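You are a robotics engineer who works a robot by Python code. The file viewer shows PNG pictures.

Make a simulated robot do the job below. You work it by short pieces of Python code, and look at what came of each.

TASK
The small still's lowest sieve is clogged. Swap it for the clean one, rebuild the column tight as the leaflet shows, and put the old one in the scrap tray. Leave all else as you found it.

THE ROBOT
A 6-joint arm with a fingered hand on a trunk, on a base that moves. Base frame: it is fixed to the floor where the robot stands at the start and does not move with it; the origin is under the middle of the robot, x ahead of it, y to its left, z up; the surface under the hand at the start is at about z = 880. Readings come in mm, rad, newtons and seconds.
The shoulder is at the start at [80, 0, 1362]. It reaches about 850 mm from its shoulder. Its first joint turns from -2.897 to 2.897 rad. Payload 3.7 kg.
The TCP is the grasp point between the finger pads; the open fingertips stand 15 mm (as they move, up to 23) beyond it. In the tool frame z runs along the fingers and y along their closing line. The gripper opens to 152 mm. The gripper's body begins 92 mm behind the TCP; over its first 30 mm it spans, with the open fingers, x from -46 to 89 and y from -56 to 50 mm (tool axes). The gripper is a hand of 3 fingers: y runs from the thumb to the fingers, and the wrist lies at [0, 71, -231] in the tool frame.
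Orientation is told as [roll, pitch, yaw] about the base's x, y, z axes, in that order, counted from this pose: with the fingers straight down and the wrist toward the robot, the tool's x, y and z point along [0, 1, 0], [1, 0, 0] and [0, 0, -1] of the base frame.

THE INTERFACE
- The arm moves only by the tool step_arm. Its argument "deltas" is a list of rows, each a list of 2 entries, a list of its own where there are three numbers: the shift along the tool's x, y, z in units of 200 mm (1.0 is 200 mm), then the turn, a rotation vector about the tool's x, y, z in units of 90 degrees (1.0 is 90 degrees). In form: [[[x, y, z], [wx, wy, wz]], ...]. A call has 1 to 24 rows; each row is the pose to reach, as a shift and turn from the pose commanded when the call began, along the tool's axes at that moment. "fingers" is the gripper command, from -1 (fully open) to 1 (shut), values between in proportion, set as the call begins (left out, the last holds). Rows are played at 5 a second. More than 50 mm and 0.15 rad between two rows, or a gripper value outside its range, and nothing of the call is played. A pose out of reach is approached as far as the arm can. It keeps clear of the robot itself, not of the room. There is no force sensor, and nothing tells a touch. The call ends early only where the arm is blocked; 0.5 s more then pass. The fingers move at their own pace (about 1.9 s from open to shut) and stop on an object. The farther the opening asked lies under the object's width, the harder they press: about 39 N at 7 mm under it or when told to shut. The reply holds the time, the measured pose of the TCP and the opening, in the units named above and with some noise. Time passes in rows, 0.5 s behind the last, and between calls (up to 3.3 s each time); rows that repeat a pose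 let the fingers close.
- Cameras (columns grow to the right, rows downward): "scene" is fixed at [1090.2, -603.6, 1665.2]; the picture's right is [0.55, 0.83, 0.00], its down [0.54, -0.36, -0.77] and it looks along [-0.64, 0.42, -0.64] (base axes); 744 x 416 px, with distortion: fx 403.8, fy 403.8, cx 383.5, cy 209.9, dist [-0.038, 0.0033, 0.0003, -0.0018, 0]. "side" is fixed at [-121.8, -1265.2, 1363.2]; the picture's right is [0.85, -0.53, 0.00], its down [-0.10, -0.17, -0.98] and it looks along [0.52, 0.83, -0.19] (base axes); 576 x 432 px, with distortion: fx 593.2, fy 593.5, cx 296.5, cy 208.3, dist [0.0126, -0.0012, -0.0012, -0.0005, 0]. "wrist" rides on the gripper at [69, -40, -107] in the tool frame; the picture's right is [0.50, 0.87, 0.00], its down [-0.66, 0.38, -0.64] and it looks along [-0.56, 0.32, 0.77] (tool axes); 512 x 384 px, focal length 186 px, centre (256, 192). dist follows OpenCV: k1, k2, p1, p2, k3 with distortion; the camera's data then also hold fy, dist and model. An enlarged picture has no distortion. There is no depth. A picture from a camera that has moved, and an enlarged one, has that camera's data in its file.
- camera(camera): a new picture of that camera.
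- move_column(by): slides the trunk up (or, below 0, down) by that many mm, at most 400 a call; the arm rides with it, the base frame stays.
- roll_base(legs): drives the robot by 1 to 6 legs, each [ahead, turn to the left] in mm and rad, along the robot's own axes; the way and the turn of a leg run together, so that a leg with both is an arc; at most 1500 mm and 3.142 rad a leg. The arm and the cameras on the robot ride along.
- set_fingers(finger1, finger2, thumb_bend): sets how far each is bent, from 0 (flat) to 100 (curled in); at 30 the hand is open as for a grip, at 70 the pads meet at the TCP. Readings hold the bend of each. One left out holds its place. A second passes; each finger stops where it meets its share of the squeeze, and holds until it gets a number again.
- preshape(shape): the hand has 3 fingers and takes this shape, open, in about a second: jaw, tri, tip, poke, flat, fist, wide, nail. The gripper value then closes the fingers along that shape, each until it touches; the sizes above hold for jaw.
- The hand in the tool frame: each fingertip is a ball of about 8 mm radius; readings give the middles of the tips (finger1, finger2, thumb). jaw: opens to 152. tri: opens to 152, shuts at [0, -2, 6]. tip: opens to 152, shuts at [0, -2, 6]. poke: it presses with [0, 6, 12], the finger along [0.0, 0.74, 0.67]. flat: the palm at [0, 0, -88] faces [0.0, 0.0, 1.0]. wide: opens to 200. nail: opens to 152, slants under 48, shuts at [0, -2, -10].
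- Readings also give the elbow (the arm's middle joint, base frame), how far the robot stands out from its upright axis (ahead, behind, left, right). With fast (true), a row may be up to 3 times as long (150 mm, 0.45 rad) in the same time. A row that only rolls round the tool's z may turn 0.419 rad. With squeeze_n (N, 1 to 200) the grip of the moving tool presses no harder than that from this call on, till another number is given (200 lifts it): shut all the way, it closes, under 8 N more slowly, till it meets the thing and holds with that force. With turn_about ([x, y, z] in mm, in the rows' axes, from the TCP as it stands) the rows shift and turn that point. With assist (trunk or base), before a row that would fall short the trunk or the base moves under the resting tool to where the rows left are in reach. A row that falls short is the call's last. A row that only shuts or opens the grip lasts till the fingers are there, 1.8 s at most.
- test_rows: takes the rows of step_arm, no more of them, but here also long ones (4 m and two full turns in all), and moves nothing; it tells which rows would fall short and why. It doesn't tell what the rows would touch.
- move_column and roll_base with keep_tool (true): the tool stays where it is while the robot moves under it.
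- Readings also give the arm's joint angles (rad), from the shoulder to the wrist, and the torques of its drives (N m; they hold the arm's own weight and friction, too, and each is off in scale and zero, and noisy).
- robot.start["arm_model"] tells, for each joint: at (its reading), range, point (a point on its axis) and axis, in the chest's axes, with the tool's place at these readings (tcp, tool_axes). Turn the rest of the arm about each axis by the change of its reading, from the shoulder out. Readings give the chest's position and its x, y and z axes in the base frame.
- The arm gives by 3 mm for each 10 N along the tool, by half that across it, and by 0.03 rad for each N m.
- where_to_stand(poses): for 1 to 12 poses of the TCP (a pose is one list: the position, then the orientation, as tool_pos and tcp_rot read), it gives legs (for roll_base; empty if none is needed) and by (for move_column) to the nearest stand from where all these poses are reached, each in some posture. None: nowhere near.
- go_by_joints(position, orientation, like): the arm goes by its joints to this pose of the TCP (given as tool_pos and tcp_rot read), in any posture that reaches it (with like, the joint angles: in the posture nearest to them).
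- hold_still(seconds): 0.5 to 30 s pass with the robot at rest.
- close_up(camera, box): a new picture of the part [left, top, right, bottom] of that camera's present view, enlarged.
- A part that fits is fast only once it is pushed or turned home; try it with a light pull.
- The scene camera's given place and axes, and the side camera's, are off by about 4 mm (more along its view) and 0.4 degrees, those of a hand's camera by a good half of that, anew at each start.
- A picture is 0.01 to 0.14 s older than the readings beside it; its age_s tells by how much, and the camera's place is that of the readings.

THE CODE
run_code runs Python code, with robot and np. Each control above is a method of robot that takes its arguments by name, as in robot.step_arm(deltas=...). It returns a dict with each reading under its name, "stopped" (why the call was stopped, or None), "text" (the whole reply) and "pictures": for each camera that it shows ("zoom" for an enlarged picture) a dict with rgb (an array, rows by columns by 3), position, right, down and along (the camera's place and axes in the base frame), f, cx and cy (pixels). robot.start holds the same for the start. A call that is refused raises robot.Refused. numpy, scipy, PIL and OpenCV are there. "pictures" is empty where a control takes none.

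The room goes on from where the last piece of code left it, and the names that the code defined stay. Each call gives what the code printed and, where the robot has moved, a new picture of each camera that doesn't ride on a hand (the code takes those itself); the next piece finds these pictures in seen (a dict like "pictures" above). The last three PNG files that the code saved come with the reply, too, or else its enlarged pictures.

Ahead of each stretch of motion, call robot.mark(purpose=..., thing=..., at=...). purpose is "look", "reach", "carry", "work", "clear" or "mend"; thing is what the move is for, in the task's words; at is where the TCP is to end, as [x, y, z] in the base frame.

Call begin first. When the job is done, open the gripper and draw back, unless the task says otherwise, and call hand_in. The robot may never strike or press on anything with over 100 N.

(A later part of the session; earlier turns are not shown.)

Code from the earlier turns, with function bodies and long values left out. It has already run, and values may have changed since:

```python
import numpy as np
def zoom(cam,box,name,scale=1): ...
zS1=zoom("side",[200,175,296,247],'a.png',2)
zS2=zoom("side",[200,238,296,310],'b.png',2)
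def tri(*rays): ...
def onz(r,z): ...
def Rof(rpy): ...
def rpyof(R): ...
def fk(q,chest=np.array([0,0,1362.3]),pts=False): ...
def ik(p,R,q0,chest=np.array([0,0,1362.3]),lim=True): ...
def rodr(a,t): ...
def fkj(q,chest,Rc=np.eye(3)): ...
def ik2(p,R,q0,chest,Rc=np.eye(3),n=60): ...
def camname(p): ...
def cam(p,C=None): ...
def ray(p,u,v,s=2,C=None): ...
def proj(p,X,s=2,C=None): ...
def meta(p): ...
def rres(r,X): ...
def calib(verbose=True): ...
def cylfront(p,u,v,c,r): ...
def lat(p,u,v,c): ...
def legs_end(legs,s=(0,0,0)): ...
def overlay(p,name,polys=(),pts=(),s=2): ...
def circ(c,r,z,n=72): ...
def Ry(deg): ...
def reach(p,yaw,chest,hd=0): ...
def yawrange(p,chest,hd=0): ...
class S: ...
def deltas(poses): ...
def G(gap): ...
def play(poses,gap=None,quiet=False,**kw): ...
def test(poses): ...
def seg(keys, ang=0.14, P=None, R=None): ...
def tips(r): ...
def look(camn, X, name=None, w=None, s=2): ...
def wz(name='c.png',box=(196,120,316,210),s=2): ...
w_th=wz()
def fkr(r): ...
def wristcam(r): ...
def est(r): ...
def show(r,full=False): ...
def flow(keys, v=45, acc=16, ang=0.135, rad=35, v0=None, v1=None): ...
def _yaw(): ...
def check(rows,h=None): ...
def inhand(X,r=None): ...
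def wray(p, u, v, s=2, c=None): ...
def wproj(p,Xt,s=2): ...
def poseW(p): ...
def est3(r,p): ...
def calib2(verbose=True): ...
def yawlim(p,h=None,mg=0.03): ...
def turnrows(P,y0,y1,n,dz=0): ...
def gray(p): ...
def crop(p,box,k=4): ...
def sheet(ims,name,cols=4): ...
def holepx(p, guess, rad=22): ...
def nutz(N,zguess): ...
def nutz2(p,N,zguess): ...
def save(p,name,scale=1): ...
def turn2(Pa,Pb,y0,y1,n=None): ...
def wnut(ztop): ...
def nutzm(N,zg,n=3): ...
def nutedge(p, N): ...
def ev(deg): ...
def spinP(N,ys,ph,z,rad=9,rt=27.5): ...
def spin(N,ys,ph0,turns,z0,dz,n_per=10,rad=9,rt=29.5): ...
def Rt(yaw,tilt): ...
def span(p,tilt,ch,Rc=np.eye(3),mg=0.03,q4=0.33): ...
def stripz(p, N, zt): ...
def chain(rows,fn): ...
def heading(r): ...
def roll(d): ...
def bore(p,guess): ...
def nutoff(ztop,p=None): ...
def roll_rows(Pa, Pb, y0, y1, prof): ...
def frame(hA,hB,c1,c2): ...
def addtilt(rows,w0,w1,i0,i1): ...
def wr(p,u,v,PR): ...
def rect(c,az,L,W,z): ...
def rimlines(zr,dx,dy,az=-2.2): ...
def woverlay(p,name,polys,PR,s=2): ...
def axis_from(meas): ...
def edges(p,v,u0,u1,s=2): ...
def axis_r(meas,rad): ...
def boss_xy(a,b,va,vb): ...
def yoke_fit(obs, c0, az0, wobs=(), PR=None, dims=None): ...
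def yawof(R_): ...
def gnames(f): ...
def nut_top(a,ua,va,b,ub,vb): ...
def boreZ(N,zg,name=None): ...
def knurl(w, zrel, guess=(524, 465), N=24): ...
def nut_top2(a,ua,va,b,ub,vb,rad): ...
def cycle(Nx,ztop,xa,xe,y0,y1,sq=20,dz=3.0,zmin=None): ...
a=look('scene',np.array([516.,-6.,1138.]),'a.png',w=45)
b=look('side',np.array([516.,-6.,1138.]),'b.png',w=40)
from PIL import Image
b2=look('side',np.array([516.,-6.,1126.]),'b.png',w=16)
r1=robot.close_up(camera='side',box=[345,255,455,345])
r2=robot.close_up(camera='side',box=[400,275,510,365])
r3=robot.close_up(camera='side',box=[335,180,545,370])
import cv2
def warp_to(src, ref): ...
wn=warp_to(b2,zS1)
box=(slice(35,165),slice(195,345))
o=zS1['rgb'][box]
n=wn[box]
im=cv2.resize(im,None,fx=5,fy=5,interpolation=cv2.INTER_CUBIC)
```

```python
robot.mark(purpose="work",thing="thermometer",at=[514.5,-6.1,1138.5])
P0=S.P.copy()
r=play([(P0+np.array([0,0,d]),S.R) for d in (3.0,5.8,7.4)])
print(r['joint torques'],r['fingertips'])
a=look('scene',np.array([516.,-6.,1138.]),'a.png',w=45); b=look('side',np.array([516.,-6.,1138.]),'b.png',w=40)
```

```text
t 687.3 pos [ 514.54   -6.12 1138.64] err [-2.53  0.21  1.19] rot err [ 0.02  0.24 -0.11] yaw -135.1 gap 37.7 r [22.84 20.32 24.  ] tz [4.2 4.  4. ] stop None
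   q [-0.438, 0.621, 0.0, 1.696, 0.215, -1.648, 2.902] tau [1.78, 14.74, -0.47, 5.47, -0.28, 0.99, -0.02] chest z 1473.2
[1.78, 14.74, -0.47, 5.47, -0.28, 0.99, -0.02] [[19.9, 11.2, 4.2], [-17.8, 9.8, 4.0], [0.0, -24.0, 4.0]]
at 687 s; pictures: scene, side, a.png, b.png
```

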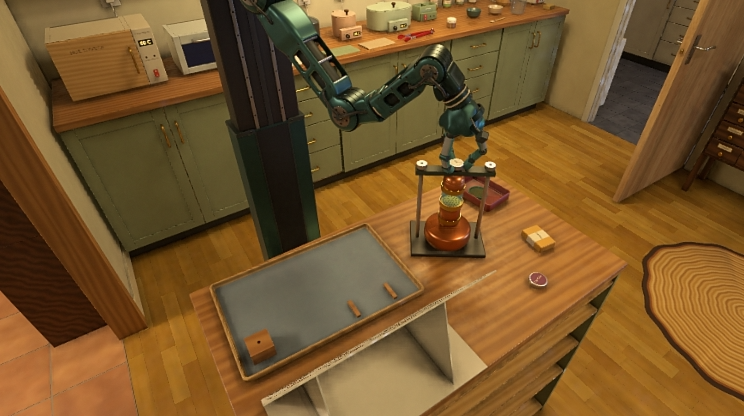

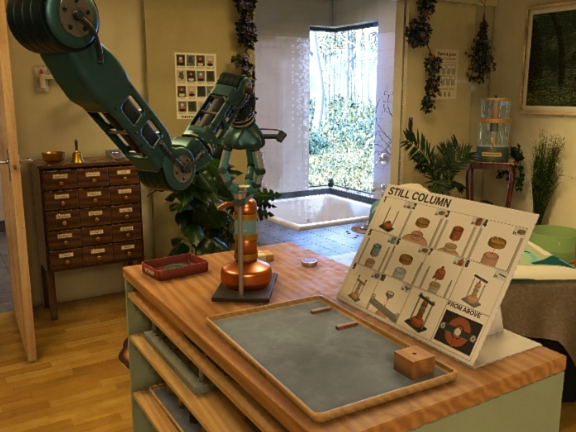

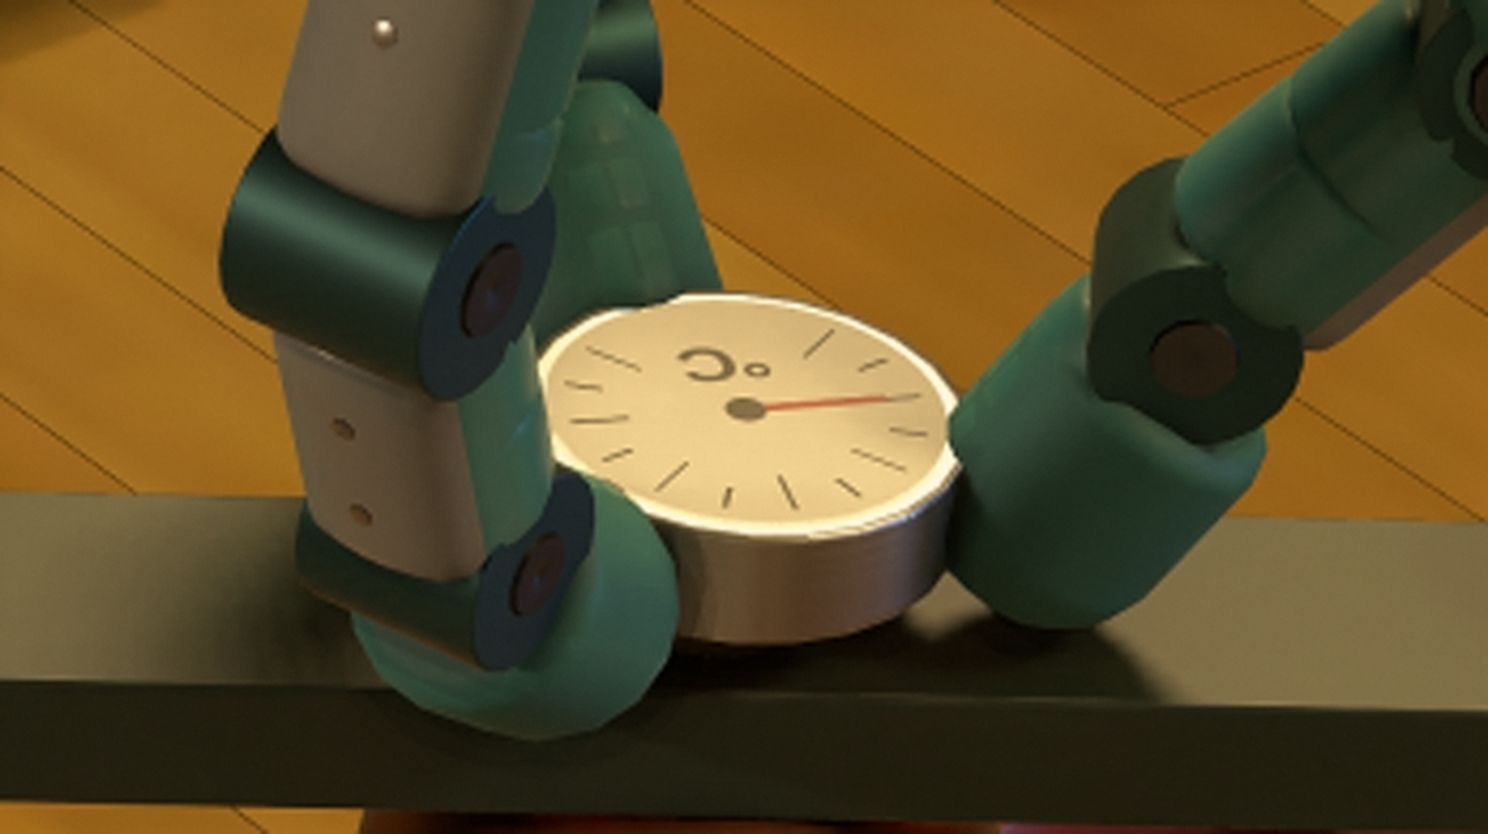

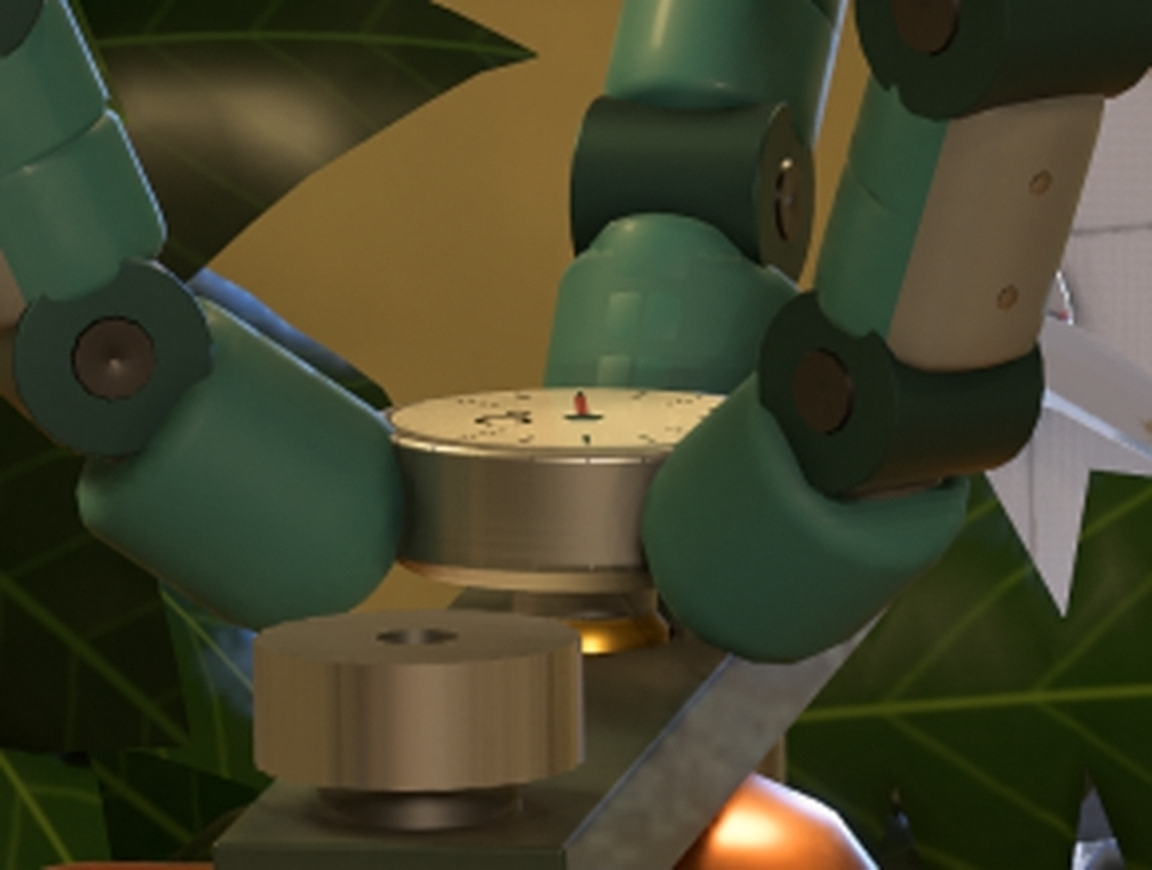

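```python
for p in ([517,-6,1178],[500,-60,1190],[470,-150,1200],[440,-220,1210]):
    print(p,yawlim(np.array(p,float)))
```

```text
[517, -6, 1178] (-137, -83)
[500, -60, 1190] (-141, -109)
[470, -150, 1200] None
[440, -220, 1210] None
at 687 s; pictures: none, as the robot has not moved
```

```python
for p in ([530,-100,1178],[545,-200,1178],[545,-200,1170],[520,-200,1170],[500,-200,1160]):
    print(p,yawlim(np.array(p,float)))
P1=S.P.copy()
rows=flow([(np.array([517.,-6.3,1177.]),-135),(np.array([530.,-110.,1177.]),-135),(np.array([535.,-210.,1170.]),-135)],v=40,acc=12,rad=14)
check(rows)
for P,R in rows: print(P)
print(robot.test_rows(deltas=deltas(rows))['text'])
```

```text
[530, -100, 1178] (-147, -103)
[545, -200, 1178] (-159, -117)
[545, -200, 1170] (-159, -115)
[520, -200, 1170] (-159, -125)
[500, -200, 1160] (-159, -129)
rows 10 bad [] margin 0.092 q end [ 0.04  0.62  0.    1.85  0.52 -1.9   2.65]
[ 517.06   -6.33 1143.87]
[ 517.03   -6.31 1161.  ]
[ 519.13  -23.3  1177.  ]
[ 523.57  -58.71 1177.  ]
[ 528.01  -94.12 1177.  ]
[ 530.98 -129.64 1175.63]
[ 532.76 -165.2  1173.14]
[ 534.04 -190.8  1171.34]
[ 534.79 -205.73 1170.3 ]
[ 535. -210. 1170.]
every row is in reach
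fingertips at the last pose, as now bent (base frame): [[539.0, -231.0, 1167.0], [513.0, -204.0, 1168.0], [550.0, -192.0, 1167.0]]
at 687 s; pictures: scene, side
```

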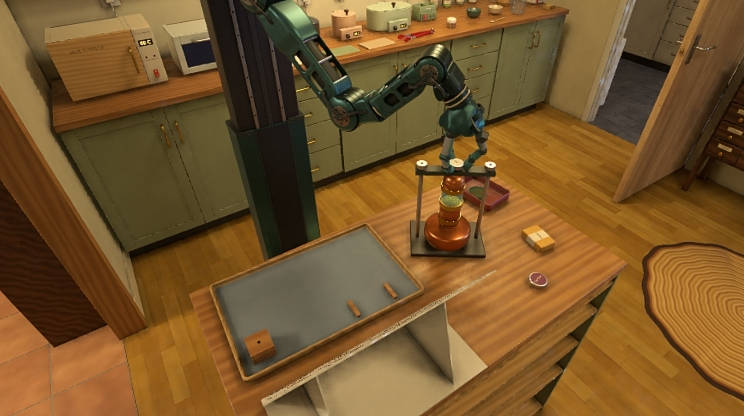

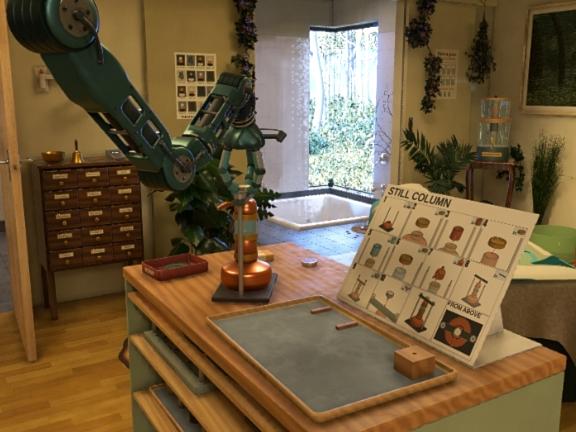

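```python
seenv={}
for P,R,r in S.log:
    if r.get('shape')=='jaw':
        g=round(r['finger_gap']/4)*4
        seenv.setdefault(g,[]).append([t[2] for t in r['fingertips']])
for g in sorted(seenv): print(g,np.round(np.median(seenv[g],axis=0),1),len(seenv[g]))
```

```text
20 [5.7 5.8 5.7] 59
24 [5.2 5.  5. ] 28
32 [ 7.1  1.7 -1.6] 4
36 [6.  5.8 6. ] 58
40 [6.2 6.  6.1] 35
44 [5.9 5.2 6.1] 4
48 [5.9 6.2 6.2] 12
52 [5.8 5.7 5.8] 16
56 [6.  5.6 5.8] 8
64 [6.3 6.  5.9] 5
68 [5.8 5.7 6.4] 2
72 [5.3 6.7 6.2] 2
76 [5.8 5.9 5.9] 15
at 687 s; pictures: none, as the robot has not moved
```

```python
robot.mark(purpose="clear",thing="thermometer",at=[535.0,-210.0,1170.0])
r=play([(S.P,S.R)],gap=54)
assert r['finger_gap']>46, r['finger_gap']
rows=flow([(np.array([517.,-6.3,1177.]),-135),(np.array([530.,-110.,1177.]),-135),(np.array([535.,-210.,1170.]),-135)],v=40,acc=12,rad=14)
r=play(rows,fingers=-1.0,squeeze_n=200)
a=look('scene',np.array([516.,-6.,1020.]),'a.png',w=170); b=look('side',np.array([516.,-6.,1020.]),'b.png',w=170)
```

```text
t 688.5 pos [ 515.95   -6.84 1139.28] err [-1.12 -0.51  1.84] rot err [ 0.08  0.14 -0.22] yaw -135.2 gap 54.6 r [33.32 34.21 35.5 ] tz [5.6 6.  5.7] stop None
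   q [-0.436, 0.623, 0.0, 1.696, 0.215, -1.648, 2.901] tau [1.14, 14.72, -0.16, 5.15, -0.02, 0.56, 0.11] chest z 1473.4
t 691.0 pos [ 532.31 -209.3  1170.54] err [-2.69  0.7   0.54] rot err [ 0.09  0.15 -0.1 ] yaw -135.1 gap 152.2 r [84.33 84.71 84.5 ] tz [7.5 5.8 5.2] stop None
   q [0.037, 0.62, 0.0, 1.857, 0.517, -1.908, 2.653] tau [0.39, 14.56, -0.51, 4.06, -0.09, 0.62, 0.1] chest z 1473.4
at 691 s; pictures: scene, side, a.png, b.png
```

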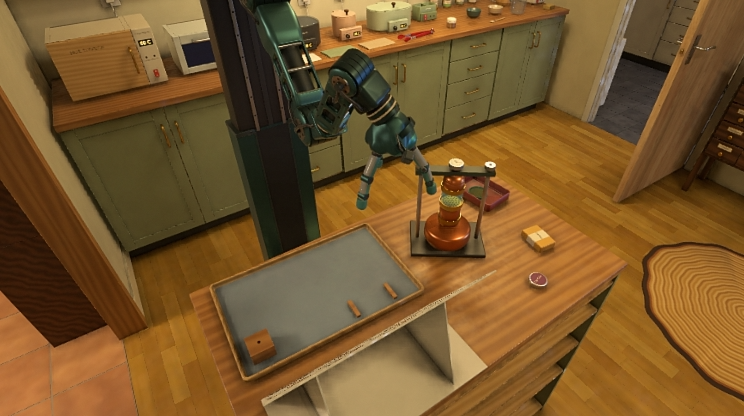

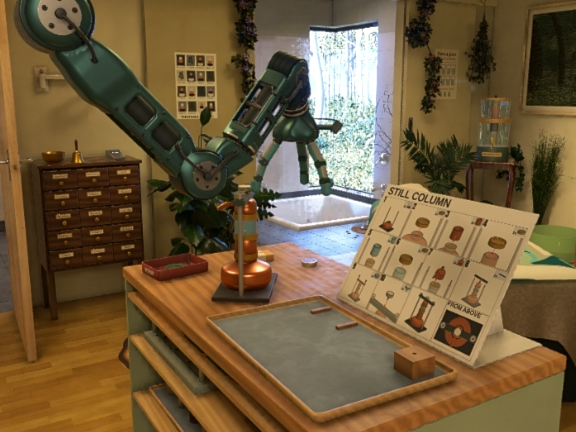

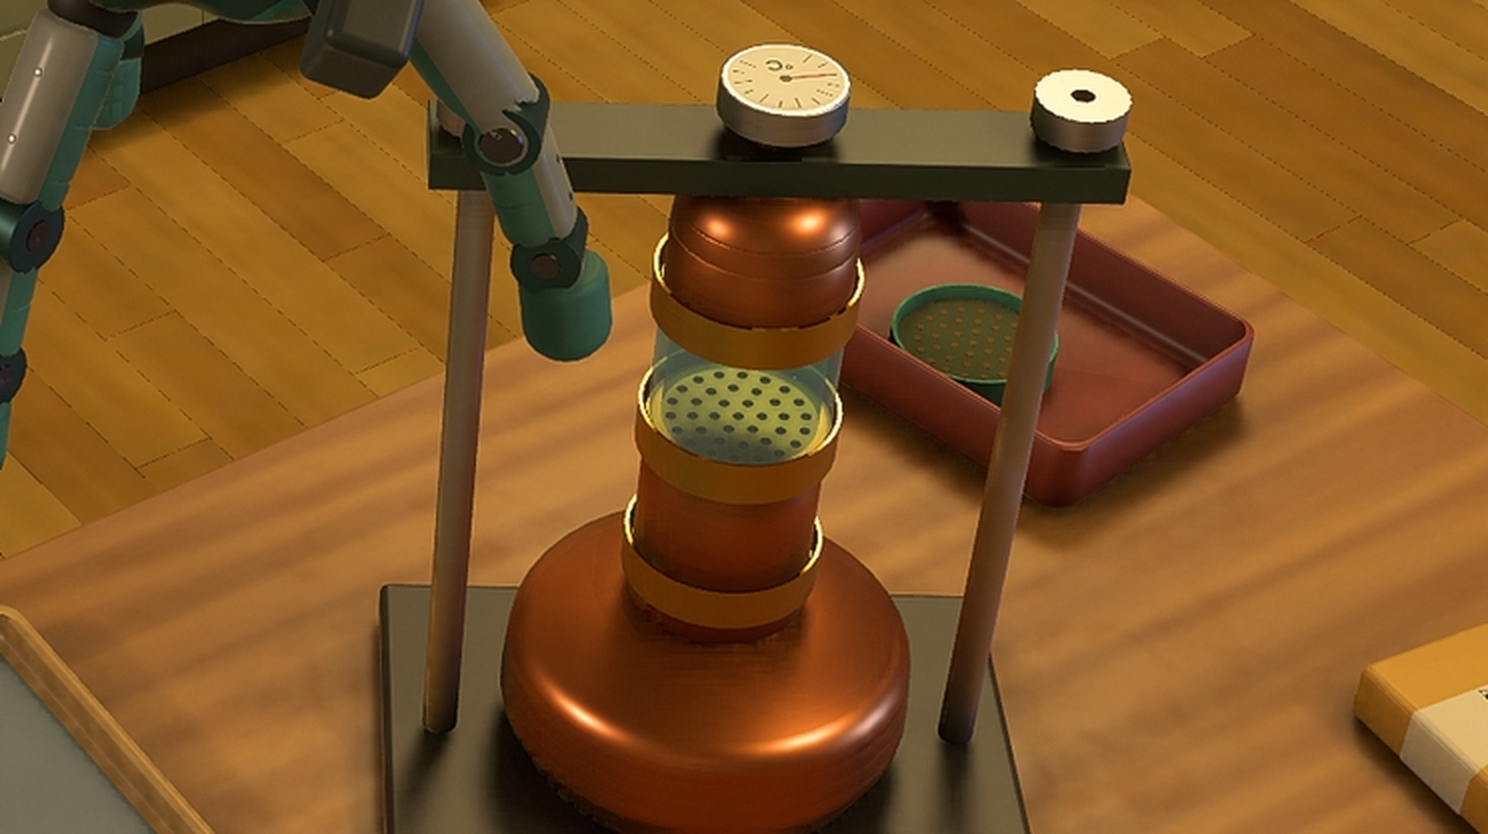

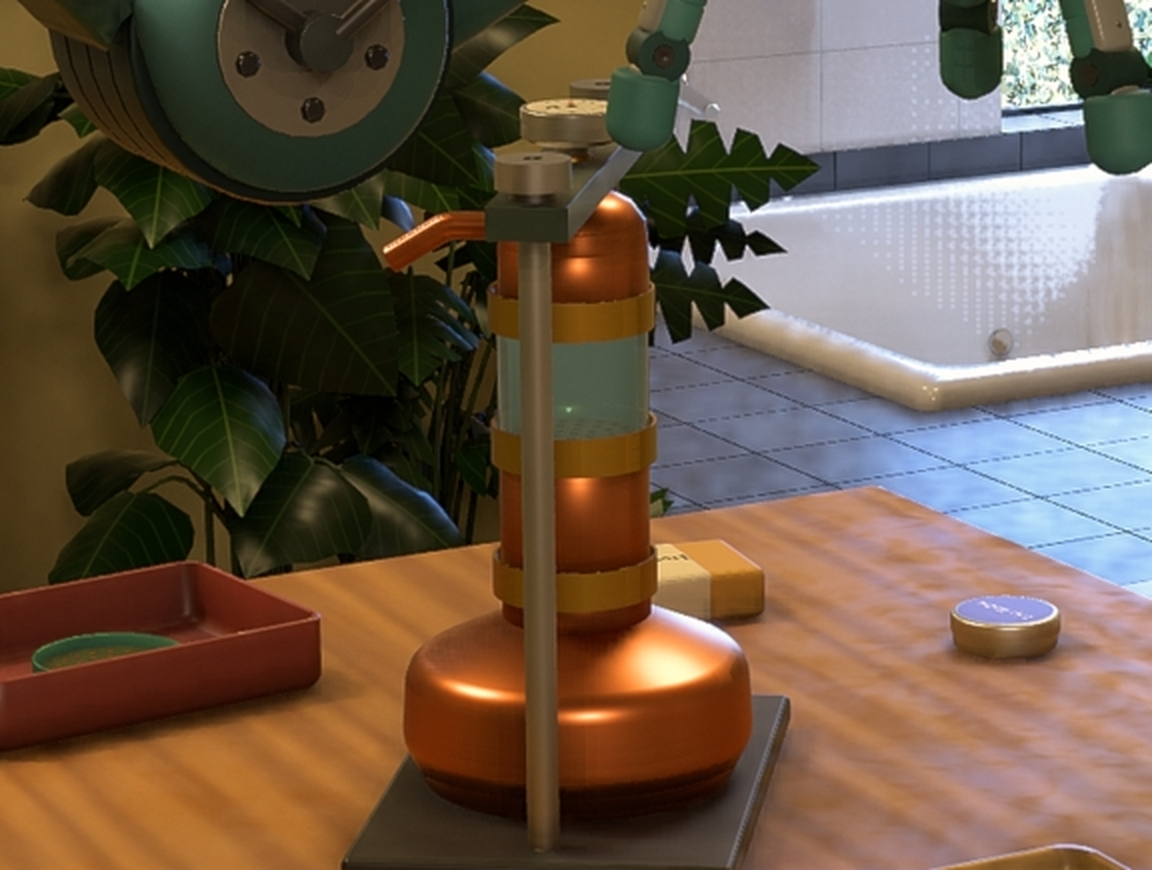

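```python
n1=look('side',np.array([516.,-6.,1085.]),'t.png',w=115); n2=look('side',np.array([516.,-6.,935.]),'t.png',w=115)
top=np.hstack([zS1['rgb'],warp_to(n1,zS1)]); bot=np.hstack([zS2['rgb'],warp_to(n2,zS2)])
im=np.vstack([top,bot]).copy()
for y in range(0,im.shape[0],29): im[y,::8]=(0,255,255)
Image.fromarray(im).save('cmp.png')
sc=robot.camera(camera='scene')['pictures']['scene']['rgb']; sd=robot.camera(camera='side')['pictures']['side']['rgb']
Image.fromarray(np.vstack([robot.start['pictures']['scene']['rgb'],sc])).resize((1116,1248),Image.LANCZOS).save('cmp2.png')
Image.fromarray(np.hstack([robot.start['pictures']['side']['rgb'],sd])).resize((1728,648),Image.LANCZOS).save('cmp3.png')
```

```text
at 691 s; pictures: cmp.png, cmp2.png, cmp3.png
```

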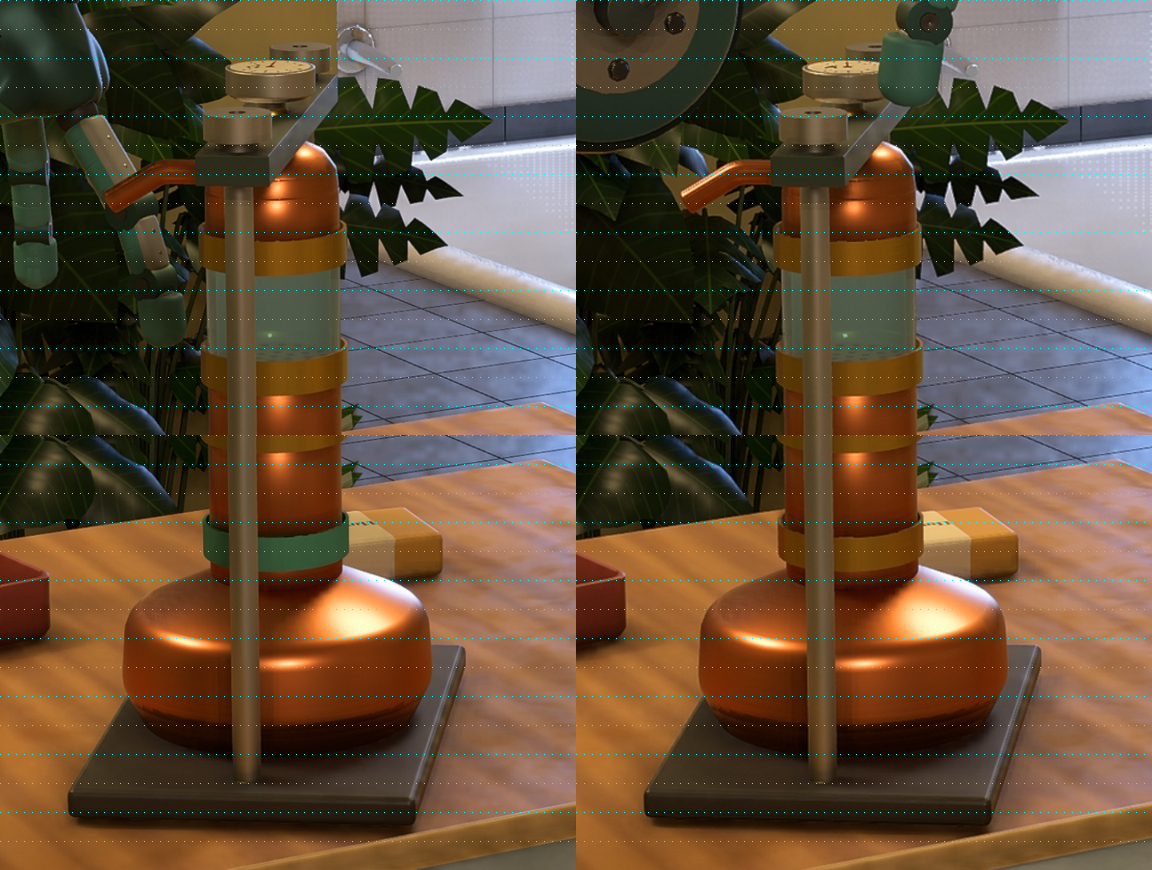

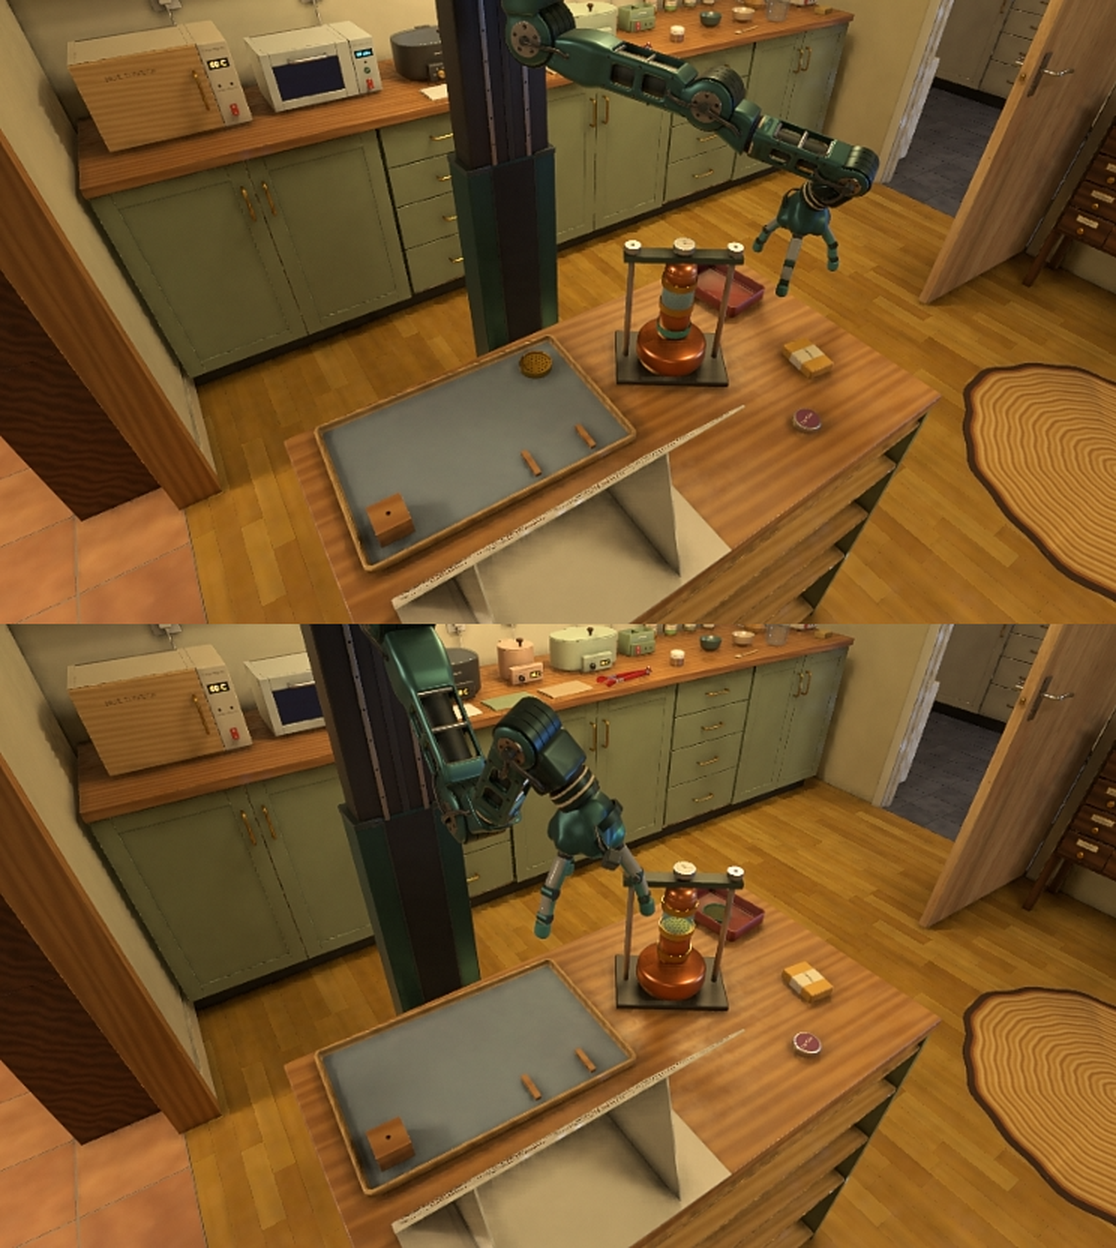

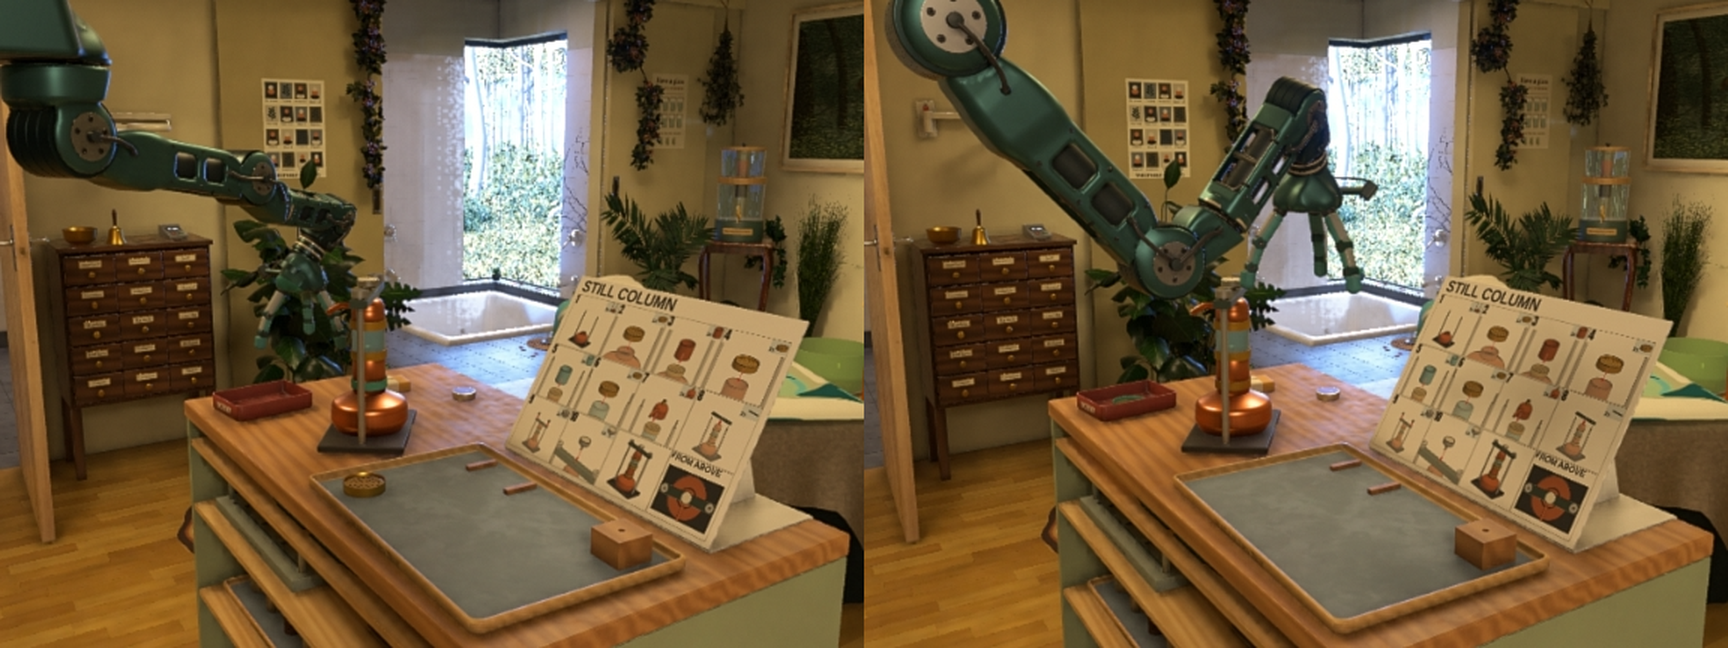

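Request:
hand_in()

```text
Handed in.
```

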